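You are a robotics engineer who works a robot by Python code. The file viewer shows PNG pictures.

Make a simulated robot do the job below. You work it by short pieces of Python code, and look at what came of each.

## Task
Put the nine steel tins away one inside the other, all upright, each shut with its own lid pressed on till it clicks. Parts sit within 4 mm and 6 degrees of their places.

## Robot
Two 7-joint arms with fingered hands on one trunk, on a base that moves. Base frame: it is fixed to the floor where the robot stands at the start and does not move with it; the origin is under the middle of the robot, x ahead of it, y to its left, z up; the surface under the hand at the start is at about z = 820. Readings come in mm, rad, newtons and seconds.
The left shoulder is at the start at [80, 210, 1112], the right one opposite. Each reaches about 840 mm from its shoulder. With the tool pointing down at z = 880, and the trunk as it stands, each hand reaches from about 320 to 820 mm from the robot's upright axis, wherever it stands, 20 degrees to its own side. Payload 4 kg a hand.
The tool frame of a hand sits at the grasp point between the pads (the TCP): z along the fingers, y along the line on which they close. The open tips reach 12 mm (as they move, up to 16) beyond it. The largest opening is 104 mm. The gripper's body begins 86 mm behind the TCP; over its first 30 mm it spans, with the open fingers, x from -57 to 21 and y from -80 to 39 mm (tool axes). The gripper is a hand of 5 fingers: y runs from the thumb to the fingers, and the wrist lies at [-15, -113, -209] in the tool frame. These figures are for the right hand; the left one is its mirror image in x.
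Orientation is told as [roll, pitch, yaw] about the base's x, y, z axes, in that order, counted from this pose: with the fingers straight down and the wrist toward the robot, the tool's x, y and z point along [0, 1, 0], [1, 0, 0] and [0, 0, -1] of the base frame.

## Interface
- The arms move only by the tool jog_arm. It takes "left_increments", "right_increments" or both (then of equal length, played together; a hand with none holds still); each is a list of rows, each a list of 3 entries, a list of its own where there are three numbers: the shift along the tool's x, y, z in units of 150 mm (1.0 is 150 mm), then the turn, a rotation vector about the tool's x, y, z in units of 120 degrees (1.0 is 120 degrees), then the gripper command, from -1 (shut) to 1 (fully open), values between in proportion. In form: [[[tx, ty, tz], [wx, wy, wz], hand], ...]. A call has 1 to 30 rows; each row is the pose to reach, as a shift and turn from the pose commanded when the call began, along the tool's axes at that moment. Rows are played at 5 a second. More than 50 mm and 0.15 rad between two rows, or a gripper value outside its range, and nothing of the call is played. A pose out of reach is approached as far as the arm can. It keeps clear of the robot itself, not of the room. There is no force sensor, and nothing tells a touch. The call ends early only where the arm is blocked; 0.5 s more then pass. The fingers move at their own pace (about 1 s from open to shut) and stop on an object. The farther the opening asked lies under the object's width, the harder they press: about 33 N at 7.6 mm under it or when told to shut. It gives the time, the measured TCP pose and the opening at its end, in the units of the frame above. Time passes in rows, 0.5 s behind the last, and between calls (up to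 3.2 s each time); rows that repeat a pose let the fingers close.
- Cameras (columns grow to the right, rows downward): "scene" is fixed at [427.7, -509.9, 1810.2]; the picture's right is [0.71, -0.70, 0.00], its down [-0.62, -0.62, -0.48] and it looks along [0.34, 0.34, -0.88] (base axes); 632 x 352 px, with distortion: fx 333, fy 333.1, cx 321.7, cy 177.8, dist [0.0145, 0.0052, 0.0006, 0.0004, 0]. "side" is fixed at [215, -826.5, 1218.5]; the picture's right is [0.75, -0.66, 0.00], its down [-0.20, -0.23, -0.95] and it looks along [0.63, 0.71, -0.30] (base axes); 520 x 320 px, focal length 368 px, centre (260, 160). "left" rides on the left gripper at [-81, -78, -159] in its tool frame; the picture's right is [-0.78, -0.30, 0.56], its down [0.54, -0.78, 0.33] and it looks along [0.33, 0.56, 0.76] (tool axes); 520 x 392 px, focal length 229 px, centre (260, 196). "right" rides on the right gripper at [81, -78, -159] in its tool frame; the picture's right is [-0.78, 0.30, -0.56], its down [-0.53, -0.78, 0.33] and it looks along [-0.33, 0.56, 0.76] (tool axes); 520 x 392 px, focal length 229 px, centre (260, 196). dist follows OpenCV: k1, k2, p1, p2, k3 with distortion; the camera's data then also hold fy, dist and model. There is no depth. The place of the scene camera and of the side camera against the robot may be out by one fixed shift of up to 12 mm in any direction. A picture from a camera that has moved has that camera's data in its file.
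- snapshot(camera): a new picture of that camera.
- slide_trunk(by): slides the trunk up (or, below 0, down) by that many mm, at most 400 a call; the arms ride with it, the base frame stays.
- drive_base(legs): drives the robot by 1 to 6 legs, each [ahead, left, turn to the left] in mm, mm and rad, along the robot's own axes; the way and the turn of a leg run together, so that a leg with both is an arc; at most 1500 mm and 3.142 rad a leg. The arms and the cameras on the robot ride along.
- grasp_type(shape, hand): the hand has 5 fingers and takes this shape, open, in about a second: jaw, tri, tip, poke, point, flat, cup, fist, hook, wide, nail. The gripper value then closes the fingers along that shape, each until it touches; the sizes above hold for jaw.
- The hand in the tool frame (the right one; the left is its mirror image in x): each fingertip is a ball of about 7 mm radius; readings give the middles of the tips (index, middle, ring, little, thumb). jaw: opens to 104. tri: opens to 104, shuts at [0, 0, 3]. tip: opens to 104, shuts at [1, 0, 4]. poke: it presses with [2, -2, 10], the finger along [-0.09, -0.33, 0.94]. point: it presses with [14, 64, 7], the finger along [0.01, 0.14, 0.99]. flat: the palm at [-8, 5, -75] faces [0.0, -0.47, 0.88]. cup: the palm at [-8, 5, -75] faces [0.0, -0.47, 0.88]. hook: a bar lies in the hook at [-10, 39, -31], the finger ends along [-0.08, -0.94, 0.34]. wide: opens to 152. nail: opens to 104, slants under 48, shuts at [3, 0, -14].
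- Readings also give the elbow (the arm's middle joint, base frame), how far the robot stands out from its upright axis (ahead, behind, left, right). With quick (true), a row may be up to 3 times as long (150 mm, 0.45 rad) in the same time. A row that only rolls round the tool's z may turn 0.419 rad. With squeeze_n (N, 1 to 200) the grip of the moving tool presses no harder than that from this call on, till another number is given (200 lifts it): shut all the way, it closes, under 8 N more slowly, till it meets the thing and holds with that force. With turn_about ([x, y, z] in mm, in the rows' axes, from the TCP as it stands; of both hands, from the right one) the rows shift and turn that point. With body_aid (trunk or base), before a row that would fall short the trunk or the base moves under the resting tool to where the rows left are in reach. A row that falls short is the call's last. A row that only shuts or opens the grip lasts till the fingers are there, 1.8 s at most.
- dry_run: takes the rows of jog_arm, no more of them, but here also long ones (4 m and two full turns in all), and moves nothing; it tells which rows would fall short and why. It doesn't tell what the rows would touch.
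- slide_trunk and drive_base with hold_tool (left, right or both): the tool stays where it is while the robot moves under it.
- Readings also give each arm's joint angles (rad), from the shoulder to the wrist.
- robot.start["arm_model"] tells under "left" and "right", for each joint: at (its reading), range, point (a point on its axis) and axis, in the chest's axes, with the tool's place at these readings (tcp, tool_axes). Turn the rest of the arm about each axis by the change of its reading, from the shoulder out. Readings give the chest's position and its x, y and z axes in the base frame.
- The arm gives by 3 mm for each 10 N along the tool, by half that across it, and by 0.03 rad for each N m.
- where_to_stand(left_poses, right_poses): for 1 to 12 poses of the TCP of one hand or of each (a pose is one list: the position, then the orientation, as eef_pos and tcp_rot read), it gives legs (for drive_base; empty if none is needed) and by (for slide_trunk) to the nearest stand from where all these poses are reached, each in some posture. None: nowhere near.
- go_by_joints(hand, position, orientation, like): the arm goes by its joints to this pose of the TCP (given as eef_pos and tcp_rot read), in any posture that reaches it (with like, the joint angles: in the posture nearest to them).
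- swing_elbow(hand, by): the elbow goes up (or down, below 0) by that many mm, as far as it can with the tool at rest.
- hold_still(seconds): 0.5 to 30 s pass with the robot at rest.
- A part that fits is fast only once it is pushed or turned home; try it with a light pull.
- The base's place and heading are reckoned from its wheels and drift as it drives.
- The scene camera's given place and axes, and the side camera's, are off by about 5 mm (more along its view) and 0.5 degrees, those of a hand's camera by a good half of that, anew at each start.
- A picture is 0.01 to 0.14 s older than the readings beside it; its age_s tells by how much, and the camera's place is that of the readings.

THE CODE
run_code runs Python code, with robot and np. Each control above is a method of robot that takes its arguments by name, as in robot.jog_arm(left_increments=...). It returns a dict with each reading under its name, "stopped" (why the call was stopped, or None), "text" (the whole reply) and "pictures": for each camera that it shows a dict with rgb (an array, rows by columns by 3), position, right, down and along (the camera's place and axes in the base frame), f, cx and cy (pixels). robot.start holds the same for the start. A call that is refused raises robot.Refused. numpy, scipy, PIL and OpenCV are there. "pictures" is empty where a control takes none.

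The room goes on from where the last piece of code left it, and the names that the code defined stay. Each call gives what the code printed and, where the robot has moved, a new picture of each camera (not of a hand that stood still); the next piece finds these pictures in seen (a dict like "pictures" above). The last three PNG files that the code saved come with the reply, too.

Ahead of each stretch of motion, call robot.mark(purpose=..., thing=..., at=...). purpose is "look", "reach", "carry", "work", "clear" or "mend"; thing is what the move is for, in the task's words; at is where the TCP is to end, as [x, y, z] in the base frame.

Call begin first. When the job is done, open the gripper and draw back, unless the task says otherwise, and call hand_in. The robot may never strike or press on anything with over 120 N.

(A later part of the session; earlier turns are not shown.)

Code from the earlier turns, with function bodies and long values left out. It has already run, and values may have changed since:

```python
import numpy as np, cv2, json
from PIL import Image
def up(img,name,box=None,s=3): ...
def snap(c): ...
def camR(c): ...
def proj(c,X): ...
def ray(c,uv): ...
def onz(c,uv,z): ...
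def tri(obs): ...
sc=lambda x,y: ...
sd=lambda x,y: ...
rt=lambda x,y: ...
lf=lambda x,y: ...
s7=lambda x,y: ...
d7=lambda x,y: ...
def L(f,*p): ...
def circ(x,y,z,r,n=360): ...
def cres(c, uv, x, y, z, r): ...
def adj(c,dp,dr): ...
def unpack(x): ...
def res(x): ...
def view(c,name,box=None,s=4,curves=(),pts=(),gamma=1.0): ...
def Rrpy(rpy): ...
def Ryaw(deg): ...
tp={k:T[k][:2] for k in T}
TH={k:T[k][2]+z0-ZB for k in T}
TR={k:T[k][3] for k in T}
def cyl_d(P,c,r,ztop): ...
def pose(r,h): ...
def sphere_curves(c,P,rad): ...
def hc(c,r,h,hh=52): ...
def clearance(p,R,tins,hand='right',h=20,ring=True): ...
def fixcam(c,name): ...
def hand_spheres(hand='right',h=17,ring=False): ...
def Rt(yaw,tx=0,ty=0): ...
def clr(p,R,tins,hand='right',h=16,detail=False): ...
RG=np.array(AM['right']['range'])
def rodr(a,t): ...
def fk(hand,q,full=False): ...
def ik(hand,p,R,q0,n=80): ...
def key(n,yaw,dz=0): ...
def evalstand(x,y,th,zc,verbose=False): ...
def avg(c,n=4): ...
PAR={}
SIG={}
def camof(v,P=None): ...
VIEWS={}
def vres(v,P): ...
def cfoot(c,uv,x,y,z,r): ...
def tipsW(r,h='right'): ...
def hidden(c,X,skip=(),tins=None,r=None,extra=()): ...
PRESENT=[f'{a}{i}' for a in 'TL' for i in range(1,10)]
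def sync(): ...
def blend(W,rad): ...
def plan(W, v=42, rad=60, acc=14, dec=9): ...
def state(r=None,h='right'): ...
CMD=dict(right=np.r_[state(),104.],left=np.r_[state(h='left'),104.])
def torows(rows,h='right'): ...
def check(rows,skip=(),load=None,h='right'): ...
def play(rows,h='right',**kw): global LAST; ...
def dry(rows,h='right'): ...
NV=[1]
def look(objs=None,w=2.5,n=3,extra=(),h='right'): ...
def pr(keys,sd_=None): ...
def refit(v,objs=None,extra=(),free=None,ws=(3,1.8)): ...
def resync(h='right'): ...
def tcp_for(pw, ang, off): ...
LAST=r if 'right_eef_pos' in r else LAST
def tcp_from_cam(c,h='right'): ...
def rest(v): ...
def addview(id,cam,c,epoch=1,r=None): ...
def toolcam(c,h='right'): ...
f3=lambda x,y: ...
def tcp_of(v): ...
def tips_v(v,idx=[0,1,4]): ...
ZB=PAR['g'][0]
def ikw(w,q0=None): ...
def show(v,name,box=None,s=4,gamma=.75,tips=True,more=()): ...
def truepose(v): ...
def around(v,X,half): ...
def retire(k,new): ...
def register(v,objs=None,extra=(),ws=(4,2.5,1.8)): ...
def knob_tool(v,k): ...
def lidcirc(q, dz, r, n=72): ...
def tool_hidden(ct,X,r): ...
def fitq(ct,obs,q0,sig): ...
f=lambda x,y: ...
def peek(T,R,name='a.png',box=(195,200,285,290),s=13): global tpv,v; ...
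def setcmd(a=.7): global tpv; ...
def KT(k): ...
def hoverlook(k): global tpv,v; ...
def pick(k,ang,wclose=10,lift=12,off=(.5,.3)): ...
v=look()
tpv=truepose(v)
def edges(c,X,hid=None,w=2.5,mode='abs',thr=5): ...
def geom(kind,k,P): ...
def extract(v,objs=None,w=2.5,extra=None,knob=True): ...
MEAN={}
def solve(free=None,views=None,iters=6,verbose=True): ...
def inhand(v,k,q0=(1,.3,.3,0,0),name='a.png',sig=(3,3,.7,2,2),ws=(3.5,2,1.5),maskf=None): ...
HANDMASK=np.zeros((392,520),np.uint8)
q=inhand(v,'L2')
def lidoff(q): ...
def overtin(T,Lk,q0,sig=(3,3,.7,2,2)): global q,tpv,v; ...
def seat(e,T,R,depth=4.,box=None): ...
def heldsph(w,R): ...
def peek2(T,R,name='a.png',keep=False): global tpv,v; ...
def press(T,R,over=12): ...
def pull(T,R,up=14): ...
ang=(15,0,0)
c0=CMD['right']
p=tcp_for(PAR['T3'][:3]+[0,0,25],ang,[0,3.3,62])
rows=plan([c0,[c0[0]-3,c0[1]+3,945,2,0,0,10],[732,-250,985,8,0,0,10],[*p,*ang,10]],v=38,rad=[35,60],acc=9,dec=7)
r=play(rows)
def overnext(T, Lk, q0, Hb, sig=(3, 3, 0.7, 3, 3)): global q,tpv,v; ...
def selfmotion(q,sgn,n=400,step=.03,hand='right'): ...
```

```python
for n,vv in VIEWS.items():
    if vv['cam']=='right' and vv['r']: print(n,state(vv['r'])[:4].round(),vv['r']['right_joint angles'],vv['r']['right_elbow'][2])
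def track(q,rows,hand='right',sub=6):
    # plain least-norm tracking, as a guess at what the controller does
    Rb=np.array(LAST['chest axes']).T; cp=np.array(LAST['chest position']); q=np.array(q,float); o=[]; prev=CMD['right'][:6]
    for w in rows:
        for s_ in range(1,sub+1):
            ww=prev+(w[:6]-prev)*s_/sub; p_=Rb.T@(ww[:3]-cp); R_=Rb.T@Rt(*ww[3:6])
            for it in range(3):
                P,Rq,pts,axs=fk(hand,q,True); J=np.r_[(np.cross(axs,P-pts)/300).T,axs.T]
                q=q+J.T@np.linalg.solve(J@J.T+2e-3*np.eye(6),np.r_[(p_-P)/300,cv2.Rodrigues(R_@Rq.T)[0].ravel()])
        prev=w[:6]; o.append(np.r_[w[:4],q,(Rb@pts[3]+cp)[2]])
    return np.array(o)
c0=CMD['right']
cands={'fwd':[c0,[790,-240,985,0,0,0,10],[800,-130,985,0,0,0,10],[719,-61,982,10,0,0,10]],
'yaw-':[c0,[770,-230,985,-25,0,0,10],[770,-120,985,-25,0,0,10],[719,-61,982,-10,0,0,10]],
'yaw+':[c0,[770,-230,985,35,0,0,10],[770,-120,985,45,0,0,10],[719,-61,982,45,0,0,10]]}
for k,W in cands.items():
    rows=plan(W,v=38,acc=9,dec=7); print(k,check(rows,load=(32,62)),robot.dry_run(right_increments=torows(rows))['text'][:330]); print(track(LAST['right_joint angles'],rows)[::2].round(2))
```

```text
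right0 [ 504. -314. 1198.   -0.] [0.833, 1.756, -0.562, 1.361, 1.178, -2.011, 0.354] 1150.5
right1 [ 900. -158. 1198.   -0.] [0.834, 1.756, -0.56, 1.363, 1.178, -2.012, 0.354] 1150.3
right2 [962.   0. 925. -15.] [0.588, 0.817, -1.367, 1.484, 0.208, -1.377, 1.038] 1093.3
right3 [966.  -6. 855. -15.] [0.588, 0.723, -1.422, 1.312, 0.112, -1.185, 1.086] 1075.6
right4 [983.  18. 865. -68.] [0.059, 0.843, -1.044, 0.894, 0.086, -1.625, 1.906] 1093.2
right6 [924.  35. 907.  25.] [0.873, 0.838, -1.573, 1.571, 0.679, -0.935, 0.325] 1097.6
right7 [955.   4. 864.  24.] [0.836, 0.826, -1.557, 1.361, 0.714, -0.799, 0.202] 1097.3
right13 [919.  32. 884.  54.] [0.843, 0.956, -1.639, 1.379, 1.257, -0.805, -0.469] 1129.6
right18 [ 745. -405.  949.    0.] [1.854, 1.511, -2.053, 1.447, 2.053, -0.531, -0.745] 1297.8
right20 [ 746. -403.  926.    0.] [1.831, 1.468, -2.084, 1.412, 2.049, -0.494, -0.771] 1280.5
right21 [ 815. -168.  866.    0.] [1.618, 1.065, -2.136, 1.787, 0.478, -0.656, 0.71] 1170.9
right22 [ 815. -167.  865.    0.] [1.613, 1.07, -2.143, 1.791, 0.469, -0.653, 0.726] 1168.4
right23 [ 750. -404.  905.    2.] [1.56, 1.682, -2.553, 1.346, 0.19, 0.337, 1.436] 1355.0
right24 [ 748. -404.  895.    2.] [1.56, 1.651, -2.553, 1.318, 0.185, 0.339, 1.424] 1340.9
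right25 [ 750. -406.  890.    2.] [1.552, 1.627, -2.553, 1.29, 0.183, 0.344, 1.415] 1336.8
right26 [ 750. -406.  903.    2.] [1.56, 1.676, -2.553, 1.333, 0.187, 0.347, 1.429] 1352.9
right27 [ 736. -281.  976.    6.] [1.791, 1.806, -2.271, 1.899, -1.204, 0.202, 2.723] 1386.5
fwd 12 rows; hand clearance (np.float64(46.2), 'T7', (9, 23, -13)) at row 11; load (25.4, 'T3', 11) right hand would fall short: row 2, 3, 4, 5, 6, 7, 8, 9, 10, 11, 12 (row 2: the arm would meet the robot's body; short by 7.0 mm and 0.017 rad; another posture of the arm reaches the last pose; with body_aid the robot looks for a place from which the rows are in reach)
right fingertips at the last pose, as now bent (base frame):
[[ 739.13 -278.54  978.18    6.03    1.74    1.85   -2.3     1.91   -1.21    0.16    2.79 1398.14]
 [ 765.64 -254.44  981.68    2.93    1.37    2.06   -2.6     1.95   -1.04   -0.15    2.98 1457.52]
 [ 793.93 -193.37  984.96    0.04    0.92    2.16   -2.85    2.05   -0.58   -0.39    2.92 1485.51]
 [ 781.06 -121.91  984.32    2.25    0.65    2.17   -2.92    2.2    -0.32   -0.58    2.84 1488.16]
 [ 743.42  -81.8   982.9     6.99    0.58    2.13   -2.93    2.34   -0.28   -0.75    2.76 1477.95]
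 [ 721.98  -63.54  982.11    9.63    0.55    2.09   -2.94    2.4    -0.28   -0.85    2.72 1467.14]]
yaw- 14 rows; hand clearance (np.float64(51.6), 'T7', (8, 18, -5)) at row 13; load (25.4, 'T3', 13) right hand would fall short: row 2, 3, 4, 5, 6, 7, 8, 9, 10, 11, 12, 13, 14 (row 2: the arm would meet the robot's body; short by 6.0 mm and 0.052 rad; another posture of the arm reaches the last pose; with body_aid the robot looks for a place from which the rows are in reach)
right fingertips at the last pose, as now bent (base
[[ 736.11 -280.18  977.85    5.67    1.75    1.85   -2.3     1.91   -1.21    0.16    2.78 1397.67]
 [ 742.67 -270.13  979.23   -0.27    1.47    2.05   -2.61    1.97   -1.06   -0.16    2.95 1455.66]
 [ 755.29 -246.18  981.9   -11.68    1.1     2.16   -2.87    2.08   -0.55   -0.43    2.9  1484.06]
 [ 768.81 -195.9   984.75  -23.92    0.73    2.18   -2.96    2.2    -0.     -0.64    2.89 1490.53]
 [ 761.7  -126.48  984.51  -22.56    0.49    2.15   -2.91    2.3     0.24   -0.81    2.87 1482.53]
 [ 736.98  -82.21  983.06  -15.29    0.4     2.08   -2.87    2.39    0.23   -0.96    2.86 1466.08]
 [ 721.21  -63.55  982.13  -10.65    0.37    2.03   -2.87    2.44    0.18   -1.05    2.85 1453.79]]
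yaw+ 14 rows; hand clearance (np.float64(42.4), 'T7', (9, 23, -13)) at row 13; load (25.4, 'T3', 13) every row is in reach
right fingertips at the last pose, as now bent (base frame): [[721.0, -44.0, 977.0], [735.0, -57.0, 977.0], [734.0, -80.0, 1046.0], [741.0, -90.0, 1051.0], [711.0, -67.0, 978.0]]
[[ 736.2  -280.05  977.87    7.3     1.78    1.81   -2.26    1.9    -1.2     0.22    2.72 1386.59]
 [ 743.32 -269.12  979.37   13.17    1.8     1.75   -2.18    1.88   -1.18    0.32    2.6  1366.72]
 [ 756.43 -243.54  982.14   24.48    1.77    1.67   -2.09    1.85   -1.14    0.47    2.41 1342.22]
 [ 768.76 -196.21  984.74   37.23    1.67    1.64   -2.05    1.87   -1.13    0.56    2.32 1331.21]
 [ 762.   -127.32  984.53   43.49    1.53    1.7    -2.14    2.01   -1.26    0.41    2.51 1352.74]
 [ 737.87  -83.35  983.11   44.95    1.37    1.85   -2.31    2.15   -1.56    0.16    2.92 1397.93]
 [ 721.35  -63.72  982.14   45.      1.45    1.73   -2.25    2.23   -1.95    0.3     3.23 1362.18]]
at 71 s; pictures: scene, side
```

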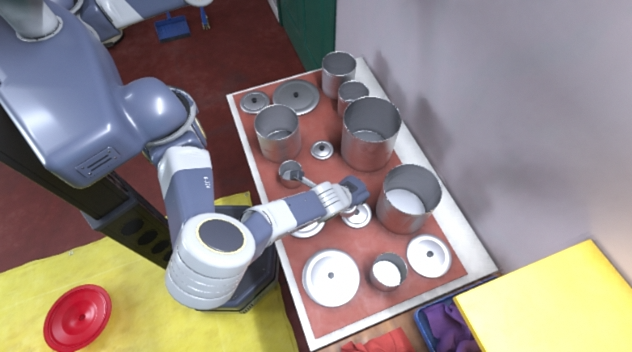

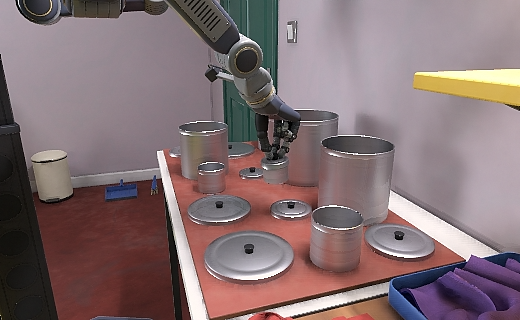

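```python
def fkw(q):
    Rb=np.array(LAST['chest axes']).T; cp=np.array(LAST['chest position']); P,R,pts,_=fk('right',q,True); return Rb@P+cp,Rb@R,pts@Rb.T+cp
qn=np.array(LAST['right_joint angles'])
tins=[k for k in PRESENT if k[0]=='T']
def jsim(qa,qb):
    o=[]
    for t_ in np.linspace(0,1,21):
        P,R,pts=fkw(qa+(qb-qa)*t_); foot=P+R@[0,0,62]
        o.append([*P,np.degrees(np.arccos(-R[2,2])),clr(P,R,tins,h=7),min(cyl_d(foot[None],tp[k],TR[k]+33,ZB+TH[k])[0] for k in tins),foot[2]])
    return np.array(o)
for yw in (15,30):
  for z_ in (990,):
    qt=ikw([719,-61,z_,yw,0,0],[1.6,1.3,-2.1,2.3,.8,-.8,.4])[0]
    for sg in (-1,):
        M=selfmotion(qt,sg,120)
        for m in M[::15]:
            o=jsim(qn,m[:7]); print(yw,m[:7].round(2),'elbow',m[7:].round(),'maxtilt',o[:,3].max().round(),'minclr',o[:,4].min(),o[:,5].min().round(),'z',o[:,2].min().round(),o[:,2].max().round(),'x',o[:,0].min().round(),o[:,0].max().round())
```

```text
15 [ 1.57  1.44 -2.19  2.41  0.46 -0.84  0.98] elbow [ 461. -352. 1274.] maxtilt 23.0 minclr 48.2 25.0 z 975.0 1025.0 x 717.0 815.0
15 [ 1.73  1.21 -2.12  2.41  0.54 -0.97  0.67] elbow [ 416. -331. 1206.] maxtilt 26.0 minclr 48.2 11.0 z 975.0 1029.0 x 718.0 824.0
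15 [ 1.9   0.96 -2.09  2.41  0.57 -1.13  0.39] elbow [ 381. -285. 1137.] maxtilt 29.0 minclr 48.2 8.0 z 975.0 1028.0 x 718.0 827.0
15 [ 2.1   0.7  -2.11  2.41  0.55 -1.29  0.12] elbow [ 362. -218. 1079.] maxtilt 31.0 minclr 48.2 19.0 z 975.0 1020.0 x 718.0 822.0
15 [ 2.36  0.49 -2.23  2.41  0.5  -1.42 -0.11] elbow [ 360. -148. 1043.] maxtilt 30.0 minclr 48.2 14.0 z 966.0 1002.0 x 718.0 804.0
15 [ 2.67  0.35 -2.45  2.41  0.45 -1.51 -0.27] elbow [ 367.  -95. 1026.] maxtilt 27.0 minclr 48.2 -0.0 z 942.0 989.0 x 717.0 775.0
15 [ 3.    0.29 -2.72  2.41  0.41 -1.56 -0.38] elbow [ 376.  -59. 1020.] maxtilt 24.0 minclr 32.4 -12.0 z 914.0 989.0 x 694.0 742.0
15 [ 3.34  0.26 -3.    2.41  0.37 -1.59 -0.47] elbow [ 384.  -31. 1017.] maxtilt 19.0 minclr 12.3 -20.0 z 888.0 989.0 x 661.0 734.0
30 [ 1.61  1.5  -2.14  2.34  0.8  -0.63  0.5 ] elbow [ 448. -353. 1292.] maxtilt 20.0 minclr 45.7 32.0 z 975.0 1020.0 x 718.0 810.0
30 [ 1.75  1.27 -2.05  2.34  0.89 -0.83  0.23] elbow [ 409. -335. 1221.] maxtilt 24.0 minclr 45.7 16.0 z 975.0 1026.0 x 718.0 823.0
30 [ 1.89  1.   -1.98  2.34  0.89 -1.06  0.  ] elbow [ 380. -291. 1146.] maxtilt 28.0 minclr 45.7 13.0 z 975.0 1029.0 x 718.0 831.0
30 [ 2.04  0.72 -1.96  2.34  0.85 -1.3  -0.21] elbow [ 369. -226. 1082.] maxtilt 31.0 minclr 45.7 20.0 z 975.0 1028.0 x 718.0 833.0
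30 [ 2.25  0.46 -2.01  2.34  0.76 -1.5  -0.41] elbow [ 376. -152. 1037.] maxtilt 32.0 minclr 45.7 13.0 z 963.0 1019.0 x 718.0 824.0
30 [ 2.53  0.28 -2.19  2.34  0.67 -1.64 -0.56] elbow [ 392.  -93. 1017.] maxtilt 31.0 minclr 45.7 2.0 z 940.0 997.0 x 718.0 800.0
30 [ 2.86  0.2  -2.46  2.34  0.62 -1.7  -0.65] elbow [ 404.  -62. 1011.] maxtilt 27.0 minclr 29.3 -7.0 z 911.0 990.0 x 697.0 768.0
30 [ 3.19  0.16 -2.75  2.34  0.58 -1.74 -0.71] elbow [ 412.  -42. 1009.] maxtilt 23.0 minclr 15.5 -12.0 z 884.0 990.0 x 666.0 738.0
at 71 s; pictures: none, as the robot has not moved
```

```python
SAVE=LAST
for hold in (False,True):
    LAST=dict(SAVE); LAST['chest position']=list(np.array(SAVE['chest position'])+[-140,0,0]); qa=qn.copy()
    if hold:
        LAST=SAVE; rows=np.array([CMD['right']+np.r_[d_,np.zeros(6)] for d_ in np.linspace(10,140,14)]); tr=track(qn,rows); print(tr[::3].round(2)); qa=tr[-1,4:11]
        LAST=dict(SAVE); LAST['chest position']=list(np.array(SAVE['chest position'])+[-140,0,0])
    for yw in (0,):
        qt=ikw([719,-61,990,yw,0,0],[1.2,1.5,-1.6,2.1,.8,-1.2,.8])[0]
        M=np.r_[selfmotion(qt,1,46)[::-15][:-1],selfmotion(qt,-1,76)[::15]]
        for m in M:
            o=jsim(qa,m[:7]); print(hold,yw,m[:7].round(2),'elbow',m[7:].round(),'maxtilt',o[:,3].max().round(),'minclr',o[:,4].min(),o[:,5].min().round(),'z',o[:,2].min().round(),o[:,2].max().round(),'x',o[:,0].min().round(),o[:,0].max().round())
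LAST=SAVE
```

```text
False 0 [ 0.85  1.88 -2.27  2.01  0.64 -0.7   1.76] elbow [ 512. -277. 1404.] maxtilt 18.0 minclr 53.0 34.0 z 975.0 1025.0 x 594.0 751.0
False 0 [ 0.99  1.67 -2.08  2.01  0.68 -0.85  1.48] elbow [ 485. -313. 1342.] maxtilt 24.0 minclr 53.0 34.0 z 975.0 1043.0 x 594.0 770.0
False 0 [ 1.11  1.42 -1.91  2.01  0.67 -1.02  1.21] elbow [ 454. -329. 1264.] maxtilt 30.0 minclr 53.0 34.0 z 975.0 1060.0 x 594.0 786.0
False 0 [ 1.18  1.15 -1.75  2.01  0.6  -1.19  0.96] elbow [ 424. -316. 1183.] maxtilt 36.0 minclr 53.0 30.0 z 975.0 1077.0 x 594.0 799.0
False 0 [ 1.21  0.87 -1.59  2.01  0.5  -1.34  0.71] elbow [ 399. -276. 1109.] maxtilt 42.0 minclr 53.0 24.0 z 975.0 1097.0 x 594.0 812.0
False 0 [ 1.18  0.6  -1.39  2.01  0.37 -1.45  0.46] elbow [ 383. -216. 1053.] maxtilt 48.0 minclr 53.0 25.0 z 975.0 1126.0 x 594.0 825.0
False 0 [ 1.04  0.39 -1.13  2.01  0.25 -1.52  0.25] elbow [ 377. -155. 1022.] maxtilt 56.0 minclr 53.0 29.0 z 975.0 1173.0 x 594.0 844.0
False 0 [ 0.8   0.28 -0.81  2.01  0.16 -1.55  0.11] elbow [ 376. -113. 1010.] maxtilt 64.0 minclr 53.0 34.0 z 975.0 1233.0 x 594.0 860.0
False 0 [ 0.51  0.22 -0.48  2.01  0.11 -1.56  0.03] elbow [ 377.  -86. 1006.] maxtilt 72.0 minclr 53.0 34.0 z 975.0 1296.0 x 594.0 868.0
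[[ 745.21 -281.52  977.66    6.49    1.73    1.83   -2.28    1.88   -1.2     0.19    2.77 1391.71]
 [ 775.21 -281.52  977.66    6.49    1.62    1.84   -2.3     1.82   -1.19    0.18    2.84 1394.63]
 [ 805.21 -281.52  977.66    6.49    1.52    1.84   -2.3     1.75   -1.17    0.18    2.89 1393.38]
 [ 835.21 -281.52  977.66    6.49    1.43    1.82   -2.29    1.67   -1.16    0.21    2.92 1388.44]
 [ 865.21 -281.52  977.66    6.49    1.35    1.79   -2.27    1.58   -1.14    0.25    2.94 1380.54]]
code67:9: RuntimeWarning: invalid value encountered in arccos
  o.append([*P,np.degrees(np.arccos(-R[2,2])),clr(P,R,tins,h=7),min(cyl_d(foot[None],tp[k],TR[k]+33,ZB+TH[k])[0] for k in tins),foot[2]])
True 0 [ 0.85  1.88 -2.27  2.01  0.64 -0.7   1.76] elbow [ 512. -277. 1404.] maxtilt nan minclr 51.6 26.0 z 978.0 1030.0 x 720.0 800.0
True 0 [ 0.99  1.67 -2.08  2.01  0.68 -0.85  1.48] elbow [ 485. -313. 1342.] maxtilt nan minclr 53.0 30.0 z 978.0 1043.0 x 720.0 817.0
True 0 [ 1.11  1.42 -1.91  2.01  0.67 -1.02  1.21] elbow [ 454. -329. 1264.] maxtilt nan minclr 53.0 8.0 z 978.0 1052.0 x 720.0 831.0
True 0 [ 1.18  1.15 -1.75  2.01  0.6  -1.19  0.96] elbow [ 424. -316. 1183.] maxtilt nan minclr 51.9 -6.0 z 978.0 1059.0 x 720.0 843.0
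True 0 [ 1.21  0.87 -1.59  2.01  0.5  -1.34  0.71] elbow [ 399. -276. 1109.] maxtilt nan minclr 48.2 -9.0 z 978.0 1069.0 x 720.0 855.0
True 0 [ 1.18  0.6  -1.39  2.01  0.37 -1.45  0.46] elbow [ 383. -216. 1053.] maxtilt nan minclr 45.6 -6.0 z 978.0 1089.0 x 720.0 868.0
True 0 [ 1.04  0.39 -1.13  2.01  0.25 -1.52  0.25] elbow [ 377. -155. 1022.] maxtilt nan minclr 44.9 -1.0 z 978.0 1128.0 x 720.0 887.0
True 0 [ 0.8   0.28 -0.81  2.01  0.16 -1.55  0.11] elbow [ 376. -113. 1010.] maxtilt nan minclr 45.4 0.0 z 978.0 1184.0 x 720.0 904.0
True 0 [ 0.51  0.22 -0.48  2.01  0.11 -1.56  0.03] elbow [ 377.  -86. 1006.] maxtilt nan minclr 52.8 3.0 z 978.0 1246.0 x 720.0 913.0
at 71 s; pictures: none, as the robot has not moved
```

```python
robot.mark(purpose='mend',thing='second tin, into the third tin',at=[719,-61,990])
r=robot.drive_base(legs=[[-140,0,0]]); LAST=r; print(r['robot x, y, heading'],r['right_eef_pos'],r['right_width'],r['right_fingertips'],r['stopped'])
EPOCH=[2]
def camof(v,P=None):
    P=P or PAR; c=v['c']; m=P['m_'+v['cam']].copy()
    if v.get('id') in P: m=m+P[v['id']]
    R=camR(c); pos=c['position']+m[:3]@R; R=cv2.Rodrigues(m[3:])[0]@R
    d=None; o=np.array([850,-100,0.])
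    if v['cam'] in('scene','side'): pos=pos+P['shift']; d=P['drift']
    elif v.get('epoch',1)==0: d=P['drift']
    elif v.get('epoch',1)>1: d=P[f"ep{v['epoch']}"]
    if d is not None: Z=rodr(np.array([0,0,1.]),d[2]); pos=Z@(pos-o)+o+[d[0],d[1],0]; R=R@Z.T
    d=dict(c); d['position']=pos; d['right'],d['down'],d['along']=R; return d
def newepoch(n):
    prev=PAR.get(f'ep{n-1}',np.zeros(3)); PAR[f'ep{n}']=prev.copy(); MEAN[f'ep{n}']=prev.copy(); SIG[f'ep{n}']=np.array([6,6,.01]); EPOCH[0]=n
def look(objs=None,w=2.5,n=3,extra=(),h='right'):
    NV[0]+=1; v=addview(f'{h}{NV[0]}',h,avg(h,n),EPOCH[0],LAST); v['present']=list(PRESENT); return v
def solve(free=None,views=None,iters=6,verbose=True):
    views=[VIEWS[i] for i in (views or VIEWS) if VIEWS[i]['obs']]; free=free or list(PAR)
    idx={}; n=0
    for k in free: idx[k]=np.arange(n,n+len(PAR[k])); n+=len(PAR[k])
    for it in range(iters):
        H=np.eye(n)*1e-6; b=np.zeros(n); tot=[np.zeros(1)]
        for k in free:
            if k in SIG: H[idx[k],idx[k]]+=1/SIG[k]**2; b[idx[k]]+=(PAR[k]-MEAN.get(k,0))/SIG[k]**2
        for v in views:
            camk=[k for k in ['m_'+v['cam'],v['id'],f"ep{v.get('epoch',1)}"]+(['shift','drift'] if v.get('epoch',1)==0 or v['cam'] in('scene','side') else []) if k in idx]
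            c0=camof(v); cs=[]
            for k in camk:
                for j in range(len(PAR[k])):
                    e=1e-5 if (j>=3 or (k[:2] in('dr','ep') and j==2)) else 1e-2
                    P=dict(PAR); P[k]=PAR[k].copy(); P[k][j]+=e; cs.append((idx[k][j],e,camof(v,P)))
            for (kind,k),(uv,s) in v['obs'].items():
                if not cs and k not in idx and 'g' not in idx: continue
                if kind in('kc','corner'): F=lambda c,P:(proj(c,geom(kind,k,P))[0]-uv)/s
                elif kind=='pt': F=lambda c,P:(proj(c,uv[0])-uv[1]).ravel()/s
                else:
                    a,nrm=cfoot(c0,uv,*geom(kind,k,PAR))
                    def F(c,P):
                        x,y,z,rr=geom(kind,k,P); return ((proj(c,np.c_[x+rr*np.cos(a),y+rr*np.sin(a),np.full(len(a),z)])-uv)*nrm).sum(1)/s
                r0=F(c0,PAR); cols=[]; J=[]
                for i,e,cc in cs: cols.append(i); J.append((F(cc,PAR)-r0)/e)
                for kk in (k,'g'):
                    if kk in idx and kind!='pt':
                        for j in range(len(PAR[kk])):
                            P=dict(PAR); P[kk]=PAR[kk].copy(); P[kk][j]+=1e-2; cols.append(idx[kk][j]); J.append((F(c0,P)-r0)/1e-2)
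                if not cols: continue
                J=np.array(J).T; w=1/(1+(r0/1.5)**2) if it>0 else 1/np.sqrt(1+r0**2)
                w=w*min(1,12/len(r0)); H[np.ix_(cols,cols)]+=J.T@(J*w[:,None]); b[cols]+=J.T@(w*r0); tot.append(r0*s)
        d=-np.linalg.solve(H,b)
        for k in free: PAR[k]=PAR[k]+d[idx[k]]
    cov=np.linalg.inv(H); sd_={k:np.sqrt(np.diag(cov)[idx[k]]) for k in free}
    if verbose: print('median px',np.median(np.abs(np.concatenate(tot))).round(2))
    return sd_
def relocal(ex):
    global v,tpv
    v=look(); ep=f'ep{EPOCH[0]}'
    for w_ in (6,4,2.5,1.8): extract(v,w=w_,extra=ex); solve([ep,v['id']],[v['id']],iters=3,verbose=False)
    tpv=truepose(v); print(ep,PAR[ep].round(4),PAR[v['id']].round(3),'true',tpv.round(1),'px',np.median(np.abs(vres(v,PAR)))*.5); show(v,'a.png',None,2,tips=False)
def nestsph(w,R,Hb): return [s_ for d_ in np.arange(0,Hb-10,15) for s_ in heldsph(np.r_[w[:3],0,0,0,0]-np.r_[0,0,d_,0,0,0,0],R)]
newepoch(2); relocal(nestsph(state(),32,61))
```

```text
[263.1, 160.7, -0.004] [597.2, -280.1, 976.3] 13.9 [[9.3, 12.2, 2.5], [-9.6, 12.6, 3.0], [-24.4, -3.2, -65.7], [-36.8, -6.0, -71.5], [0.4, -11.2, 2.5]] None
ep2 [0.89  1.688 0.002] [ 0.077 -0.098 -0.133  0.002 -0.     0.002] true [ 597.8 -279.8  976.7    6.6   -0.1    0.2] px 0.2431281326536334
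at 73 s; pictures: scene, right, left, side, a.png
```

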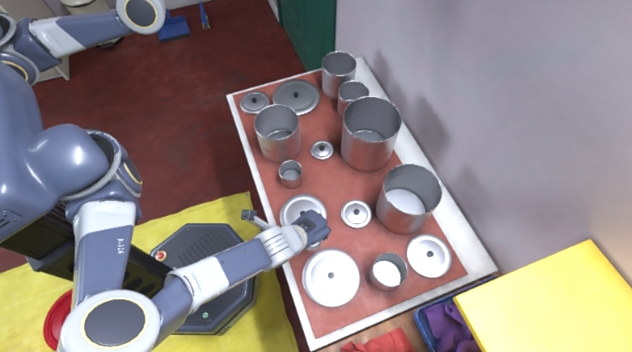

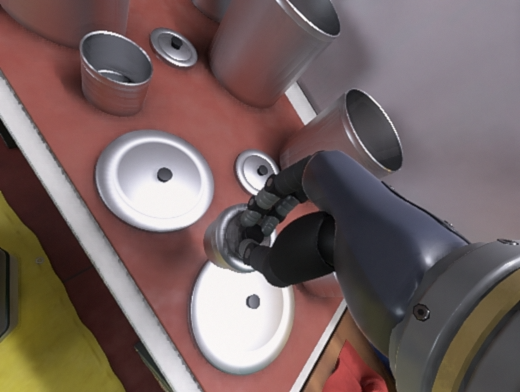

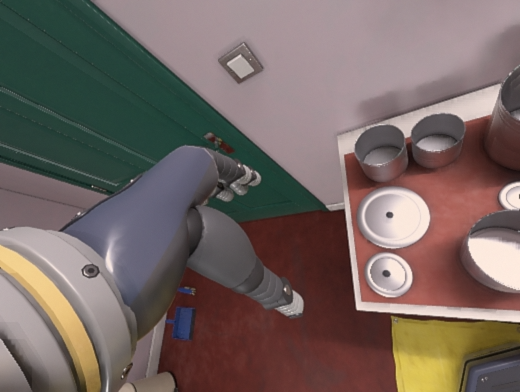

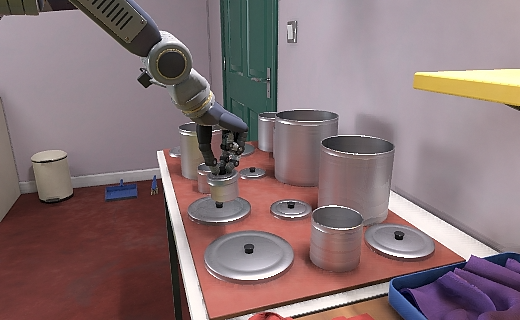

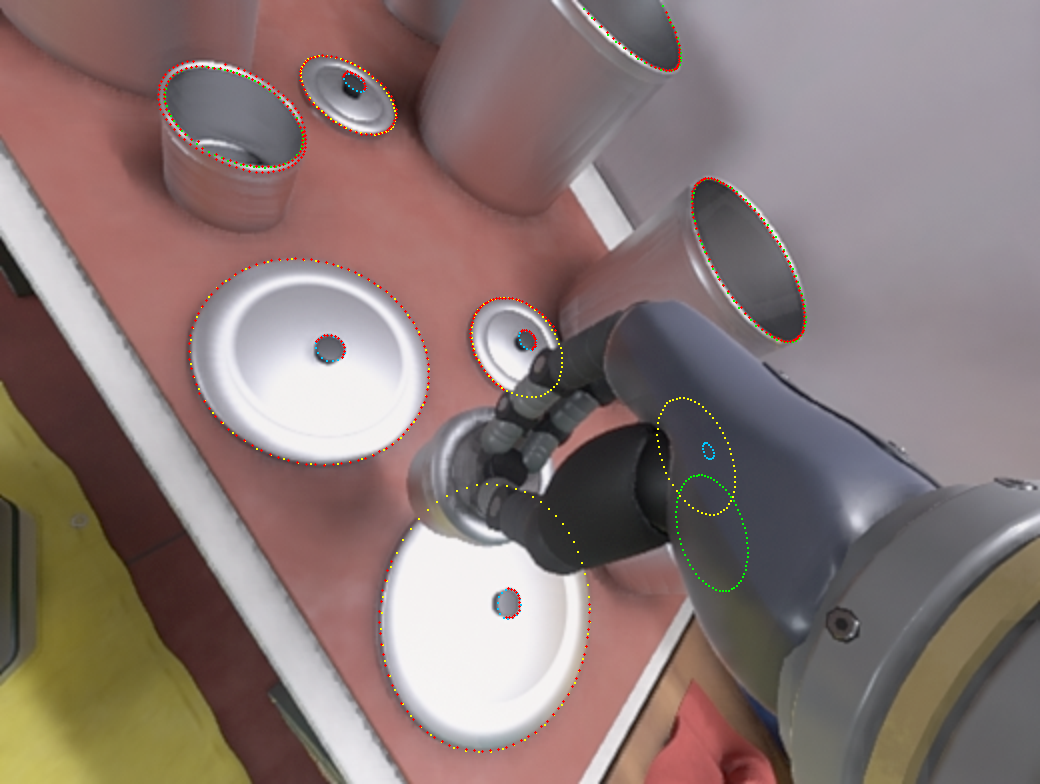

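```python
qn=np.array(LAST['right_joint angles']); tgt=[717,-62,992]
qt=ikw([*tgt,0,0,0],[.92,1.78,-2.17,2.01,.66,-.78,1.62])[0]; M=np.r_[selfmotion(qt,1,60)[::-1],selfmotion(qt,-1,30)]
m=M[np.abs(M[:,9]-1372).argmin()]; o=jsim(qn,m[:7]); print(m.round(2)); print(o[::2].round())
if np.nanmax(o[:,3])<25 and o[:,5].min()>20:
    r=robot.go_by_joints(hand='right',position=tgt,orientation=[0,0,0],like=m[:7].tolist()); LAST=r; print(r['text'])
```

```text
[   0.96    1.76   -2.15    2.03    0.66   -0.79    1.59  493.93 -301.39 1371.16]
[[ 596. -280.  976.    0.  163.  150.  914.]
 [ 639. -248.  993.    7.  161.  136.  931.]
 [ 675. -220. 1009.   13.  152.  103.  949.]
 [ 706. -194. 1023.   17.  150.   90.  964.]
 [ 730. -172. 1033.   20.  141.   88.  975.]
 [ 747. -151. 1038.   21.  126.   89.  980.]
 [ 758. -133. 1038.   20.  116.   86.  980.]
 [ 761. -115. 1032.   18.  110.   69.  973.]
 [ 755.  -97. 1021.   14.   90.   54.  961.]
 [ 741.  -80. 1008.    8.   69.   43.  946.]
 [ 717.  -63.  994.    0.   55.   37.  932.]]
Traceback (most recent call last):
  File "code70", line 5, in <module>
    r=robot.go_by_joints(hand='right',position=tgt,orientation=[0,0,0],like=m[:7].tolist()); LAST=r; print(r['text'])
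Refused: it found no way there; nothing moved
at 73 s; pictures: scene, side
```

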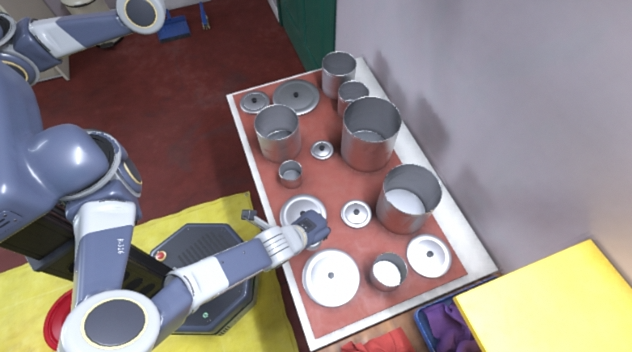

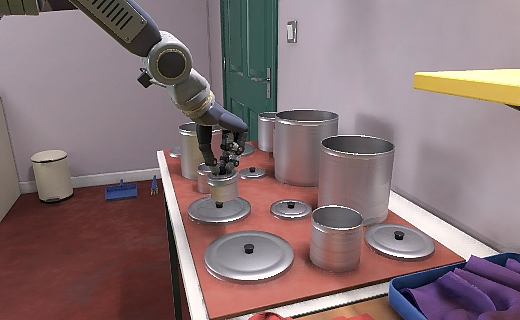

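```python
CMD['right'][:6]=tpv; CMD['right'][4:6]=0; c0=CMD['right']
for yw in (5,15,25,35,45):
    W=[c0,[719,-62,985,yw,0,0,10],[719,-62,893,yw,0,0,10]]
    rows=plan(W,v=38,acc=9,dec=7,rad=5); print(yw,check(rows,skip=['T3']),robot.dry_run(right_increments=torows(rows))['text'][:140]); print(track(LAST['right_joint angles'],rows)[[3,6,9,-1]].round(2))
```

```text
5 14 rows; hand clearance (np.float64(36.6), 'T7', (10, 38, -38)) at row 10 right hand would fall short: row 2, 3, 4, 5, 6, 7, 8, 9, 10, 11, 12, 13, 14 (row 2: the arm would meet the robot's body; short by 7.0 mm and
[[ 632.02 -218.25  979.03    6.16    1.22    2.08   -2.7     2.01   -0.91   -0.26    2.91 1467.  ]
 [ 685.76 -121.71  982.72    5.44    0.64    2.15   -2.87    2.05   -0.34   -0.44    2.85 1484.62]
 [ 719.    -62.    948.03    5.      0.32    2.02   -2.93    1.94   -0.07   -0.51    2.83 1452.49]
 [ 719.    -62.    893.      5.      0.32    1.82   -2.95    1.82   -0.1    -0.6     2.83 1397.04]]
15 14 rows; hand clearance (np.float64(31.4), 'T7', (10, 38, -38)) at row 10 right hand would fall short: row 3, 4, 5, 6, 7, 8, 9, 10, 11, 12, 13, 14 (row 3: the arm would meet the robot's body; short by 21.0 mm and 0
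[[ 632.02 -218.25  979.03    8.99    1.28    2.06   -2.64    1.99   -1.01   -0.19    2.93 1459.73]
 [ 685.76 -121.71  982.72   12.7     0.73    2.14   -2.81    2.02   -0.55   -0.36    2.86 1480.31]
 [ 719.    -62.    948.03   15.      0.43    2.01   -2.88    1.91   -0.33   -0.43    2.84 1449.57]
 [ 719.    -62.    893.     15.      0.41    1.82   -2.92    1.79   -0.35   -0.52    2.81 1395.67]]
25 14 rows; hand clearance (np.float64(27.3), 'T7', (10, 38, -38)) at row 10 right hand would fall short: row 3, 4, 5, 6, 7, 8, 9, 10, 11, 12, 13, 14 (row 3: the arm would meet the robot's body; short by 20.0 mm and 0
[[ 632.02 -218.25  979.03   11.81    1.36    2.02   -2.55    1.97   -1.12   -0.11    2.94 1447.98]
 [ 685.76 -121.71  982.72   19.96    0.84    2.1    -2.72    1.98   -0.77   -0.26    2.9  1472.12]
 [ 719.    -62.    948.03   25.      0.54    1.99   -2.8     1.86   -0.62   -0.33    2.87 1442.97]
 [ 719.    -62.    893.     25.      0.51    1.8    -2.86    1.75   -0.62   -0.41    2.83 1391.75]]
35 14 rows; hand clearance (np.float64(24.4), 'T7', (10, 38, -38)) at row 10 right hand would fall short: row 4 (row 4: the arm would meet the robot's body; short by 31.0 mm and 0.052 rad; another posture of the arm r
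[[ 632.02 -218.25  979.03   14.64    1.46    1.94   -2.43    1.95   -1.22    0.01    2.91 1427.32]
 [ 685.76 -121.71  982.72   27.22    0.99    2.04   -2.57    1.94   -1.05   -0.11    2.95 1453.33]
 [ 719.    -62.    948.03   35.      0.71    1.93   -2.65    1.81   -0.98   -0.16    2.94 1425.42]
 [ 719.    -62.    893.     35.      0.64    1.77   -2.75    1.69   -0.96   -0.26    2.89 1380.58]]
45 14 rows; hand clearance (np.float64(23.2), 'T7', (10, 38, -38)) at row 10 every row is in reach
right fingertips at the last pose, as now bent (base frame): [[721.0, -47.0, 891.0], [735.0, -60.0, 891.0], [733.0, -8
[[ 632.02 -218.25  979.03   17.46    1.56    1.86   -2.32    1.93   -1.25    0.14    2.81 1401.74]
 [ 685.76 -121.71  982.72   34.48    1.23    1.84   -2.27    1.89   -1.26    0.19    2.85 1395.99]
 [ 719.    -62.    948.03   45.      1.01    1.68   -2.26    1.74   -1.29    0.24    2.79 1350.47]
 [ 719.    -62.    893.     45.      0.96    1.55   -2.35    1.63   -1.34    0.16    2.77 1311.81]]
at 73 s; pictures: scene, side
```

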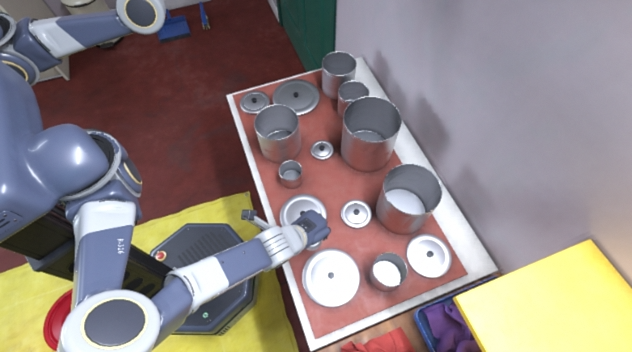

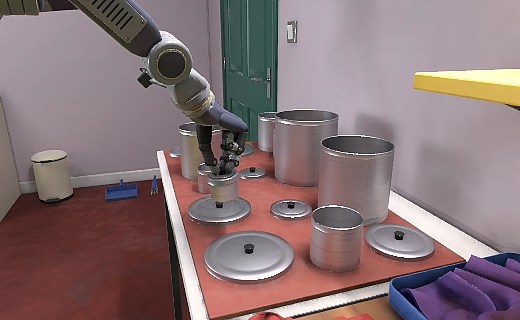

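```python
_play=play
def play(rows,h='right',guard=True,**kw):
    if guard:
        t_=robot.dry_run(**{h+'_increments':torows(rows[:30],h)})['text']
        if not t_.startswith('every row'): raise RuntimeError(t_[:400])
    r=_play(rows,h,**kw); print('  q',r[h+'_joint angles'])
    if 'out of reach' in r['text']: raise RuntimeError(r['text'])
    return r
robot.mark(purpose='carry',thing='second tin, into the third tin',at=[721,-62,893])
ang=(48,0,0); p=tcp_for(PAR['T3'][:3]+[0,0,22],ang,[0,3.3,62])
rows=plan([CMD['right'],[*p,*ang,10]],v=38,acc=9,dec=7); print(check(rows,load=(32,62)))
r=play(rows); print(r['right_fingertips'])
def inhand(v,k,q0=(1,.3,.3,0,0),name='a.png',sig=(3,3,.7,2,2),ws=(3.5,2,1.5),maskf=None,Hb=None,footmode='abs'):
    ct=camof(dict(cam='right',c=toolcam(v['c']))); g=PAR['g']; R=MEAN[k][2]-.2; q=np.array(q0,float); dz=g[2]-g[1]
    hm=lambda uv:HANDMASK[uv[:,1].clip(0,391).astype(int),uv[:,0].clip(0,519).astype(int)]>0
    for w in ws:
        X=lidcirc(q,dz,R,int(np.clip(R*2.5,90,180))); uv=proj(ct,X); hid=hm(uv)
        if maskf: hid|=maskf(uv)
        obs=[(edges(ct,X,hid,w,'chroma'),dz,R,.4)]
        X=lidcirc(q,0,g[3],48); uv=proj(ct,X); d=uv-uv.mean(0); a=np.degrees(np.arctan2(d[:,1],d[:,0]))
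        e=edges(ct,X,~((a>-5)&(a<55)),min(w,2),'up')
        if len(e)>2: obs.append((e,0,g[3],.8))
        X=lidcirc(q,10.5,7.3,48); uv=proj(ct,X); d=uv-uv.mean(0); a=np.degrees(np.arctan2(d[:,1],d[:,0]))%360
        e=edges(ct,X,~((a>150)&(a<205)),min(w,2),'up')
        if len(e)>2: obs.append((e,10.5,7.3,.9))
        if Hb:
            X=lidcirc(q,Hb-3.5,R-3.3,90); uv=proj(ct,X); u=ct['position'][:2]-q[:2]; u/=np.linalg.norm(u)
            near=((X[:,:2]-X[:,:2].mean(0))@u)>(R-3.3)*.45
            e=edges(ct,X,~near|hm(uv),w+.5,footmode,thr=4)
            if len(e)>5: obs.append((e,Hb-3.5,R-3.3,.7))
        q,sdv=fitq(ct,obs,q0,sig)
    print('in hand',q.round(2),'+-',sdv.round(1),'bottom centre',lidcirc(q,22.5,0,1)[0].round(2),'n',[len(o[0]) for o in obs])
    pp=proj(ct,np.r_[lidcirc(q,dz,R+14),lidcirc(q,Hb or dz,R+5)]); box=np.r_[pp.min(0),pp.max(0)].astype(int).clip(0); s=int(1100/max(box[2]-box[0],box[3]-box[1]))
    im=view(ct,None,box,s,[(lidcirc(q,dz,R),2),(lidcirc(q,0,g[3],24),1)]+([(lidcirc(q,Hb-3.5,R-3.3),3)] if Hb else []),gamma=.7)
    for o in obs:
        for a in (o[0]-box[:2])*s-.5: cv2.circle(im,(int(round(a[0])),int(round(a[1]))),2,(255,0,0),-1)
    Image.fromarray(im).save(name); return q
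def overnext(T,Lk,q0,Hb,sig=(3,3,.5,3,3)):
    global v,tpv,q
    R=MEAN[Lk][2]; w=CMD['right']; v=look(); ex=nestsph(w,R,Hb)
    register(v,extra=ex); refit(v,ws=(1.8,),free=[v['id'],f'ep{EPOCH[0]}']+list(PRESENT)); tpv=truepose(v); q=inhand(v,Lk,q0,name='b.png',sig=sig,Hb=Hb)
    p_,R_=tcp_of(v); lc=R_@lidcirc(q,12,0,1)[0]+p_; fc=R_@lidcirc(q,Hb,0,1)[0]+p_
    print(T,PAR[T].round(1),'true-cmd',(tpv-w[:6]).round(1),'lid - rim',(lc-PAR[T][:3]).round(1),'foot - rim',(fc-PAR[T][:3]).round(1))
    t=PAR[T]; pp=proj(camof(v),np.r_[circ(t[0],t[1],t[2]-10,t[3]+14),lidcirc(q,12,R+8)@R_.T+p_]); box=np.r_[pp.min(0),pp.max(0)].astype(int).clip(0); s=int(1100/max(box[2]-box[0],box[3]-box[1]))
    show(v,'a.png',box,s,tips=False)
    return lc-PAR[T][:3],fc-PAR[T][:3]
el,ef=overnext('T3','L2',(-.3,2.6,1,0,0),60.5)
```

```text
12 rows; hand clearance (np.float64(41.5), 'T7', (10, 30, -26)) at row 11; load (21.6, 'T3', 7)
t 75.8 cmd [720.  -62.7 978.6  48.    0.    0.   10. ] 
  meas-cmd [ 0.49 -1.62  2.73 -0.27 -0.63 -0.23] w 12.4 elbow [458.1, -325.7, 1347.2] chest z 1302.8
  q [1.103, 1.686, -2.117, 1.775, -1.239, 0.382, 2.679]
[[9.3, 12.2, 2.5], [-8.9, 13.8, 3.6], [-24.4, -3.2, -65.7], [-36.8, -6.0, -71.5], [0.0, -12.3, 2.0]]
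view px 0.23543007157500412 {'rimT3': 21, 'rimoT3': 43, 'rimT5': 25, 'rimT6': 69, 'rimT7': 75, 'rimoT7': 38, 'rimT9': 13, 'lidL4': 21, 'lidL5': 38, 'knobL5': 14, 'lidL7': 45, 'lidL9': 18}
in hand [-0.71  3.94  2.23 -3.31  0.36] +- [0.3 0.3 0.8 0.6 0.4] bottom centre [-0.57  5.24 24.69] n [37, 8, 7, 18]
T3 [722.2 -60.2 894.6  34.6] true-cmd [-0.4 -1.3  2.4 -0.2 -0.5 -0.3] lid - rim [ 1.2 -0.8 72.3] foot - rim [ 3.3  1.7 23.9]
at 76 s; pictures: scene, right, side, b.png, a.png
```

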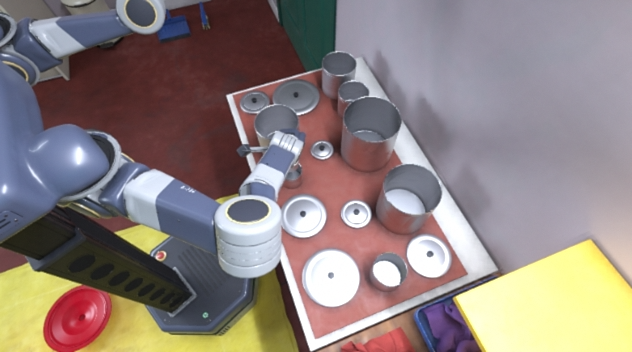

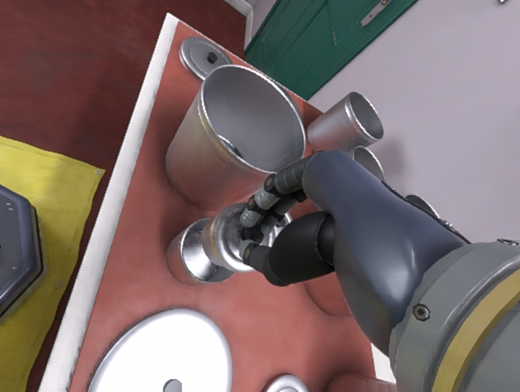

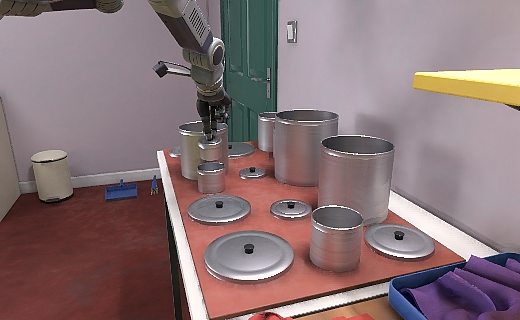

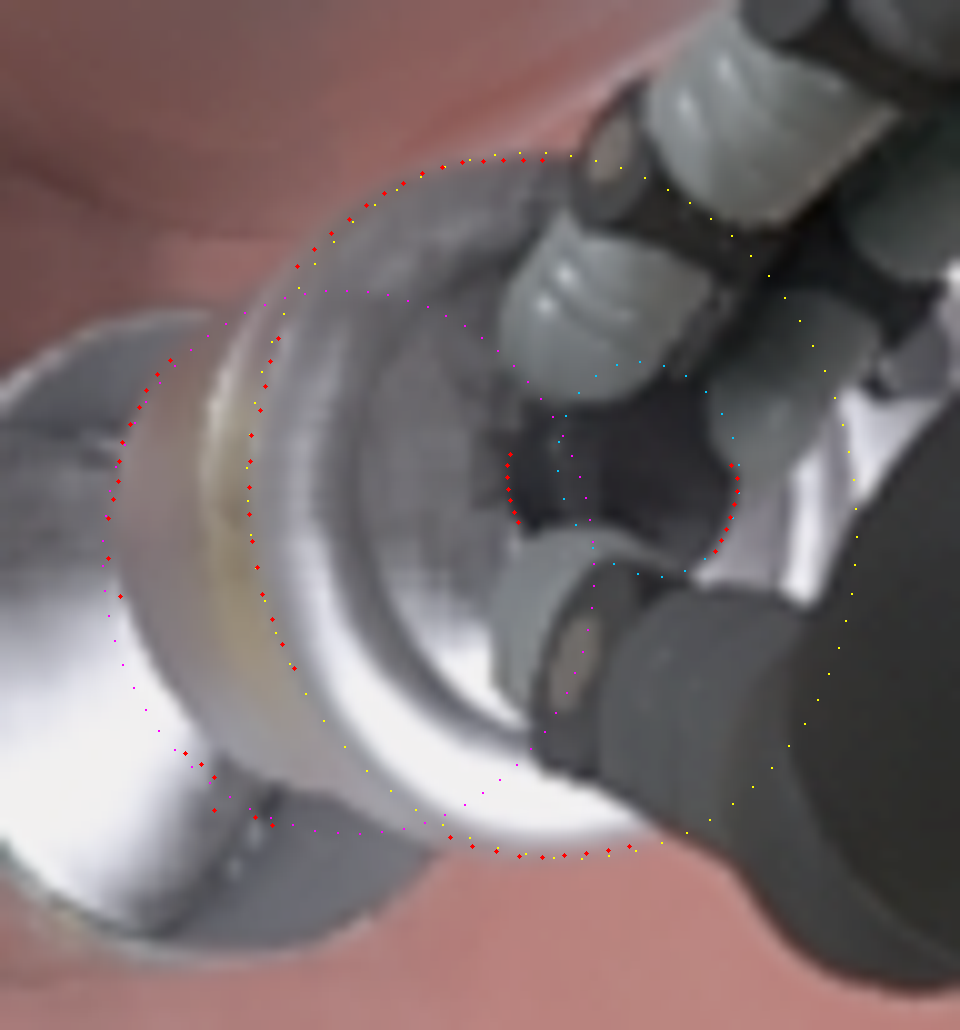

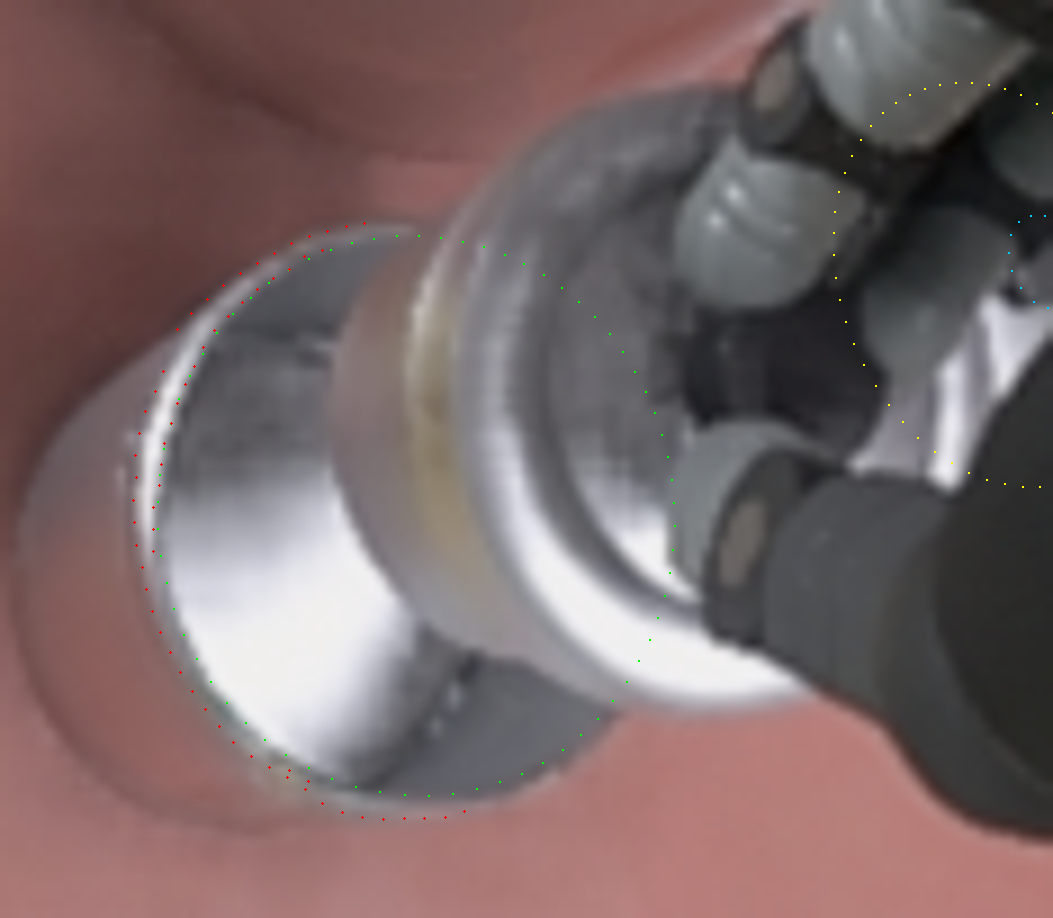

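```python
q=inhand(v,'L2',(-.3,3.2,1,-6,0),name='b.png',sig=(3,3,.5,4,4),Hb=60.5,ws=(3,2.5,2,1.5))
p_,R_=tcp_of(v); print(R_@lidcirc(q,12,0,1)[0]+p_-PAR['T3'][:3],R_@lidcirc(q,60.5,0,1)[0]+p_-PAR['T3'][:3])
cs=camof(dict(cam='side',c=avg('side'))); view(cs,'a.png',(185,120,240,200),14,[(lidcirc(q,d_,rr)@R_.T+p_,2) for d_,rr in ((12.7,31.4),(57,28.3))],gamma=.8)
```

```text
in hand [-0.92  3.37  2.14 -7.4   1.03] +- [0.3 0.3 0.7 0.4 0.4] bottom centre [-0.52  6.27 24.45] n [37, 8, 7, 30]
[ 1.436 -0.614 72.465] [ 5.439  4.788 24.433]
at 76 s; pictures: b.png, a.png
```

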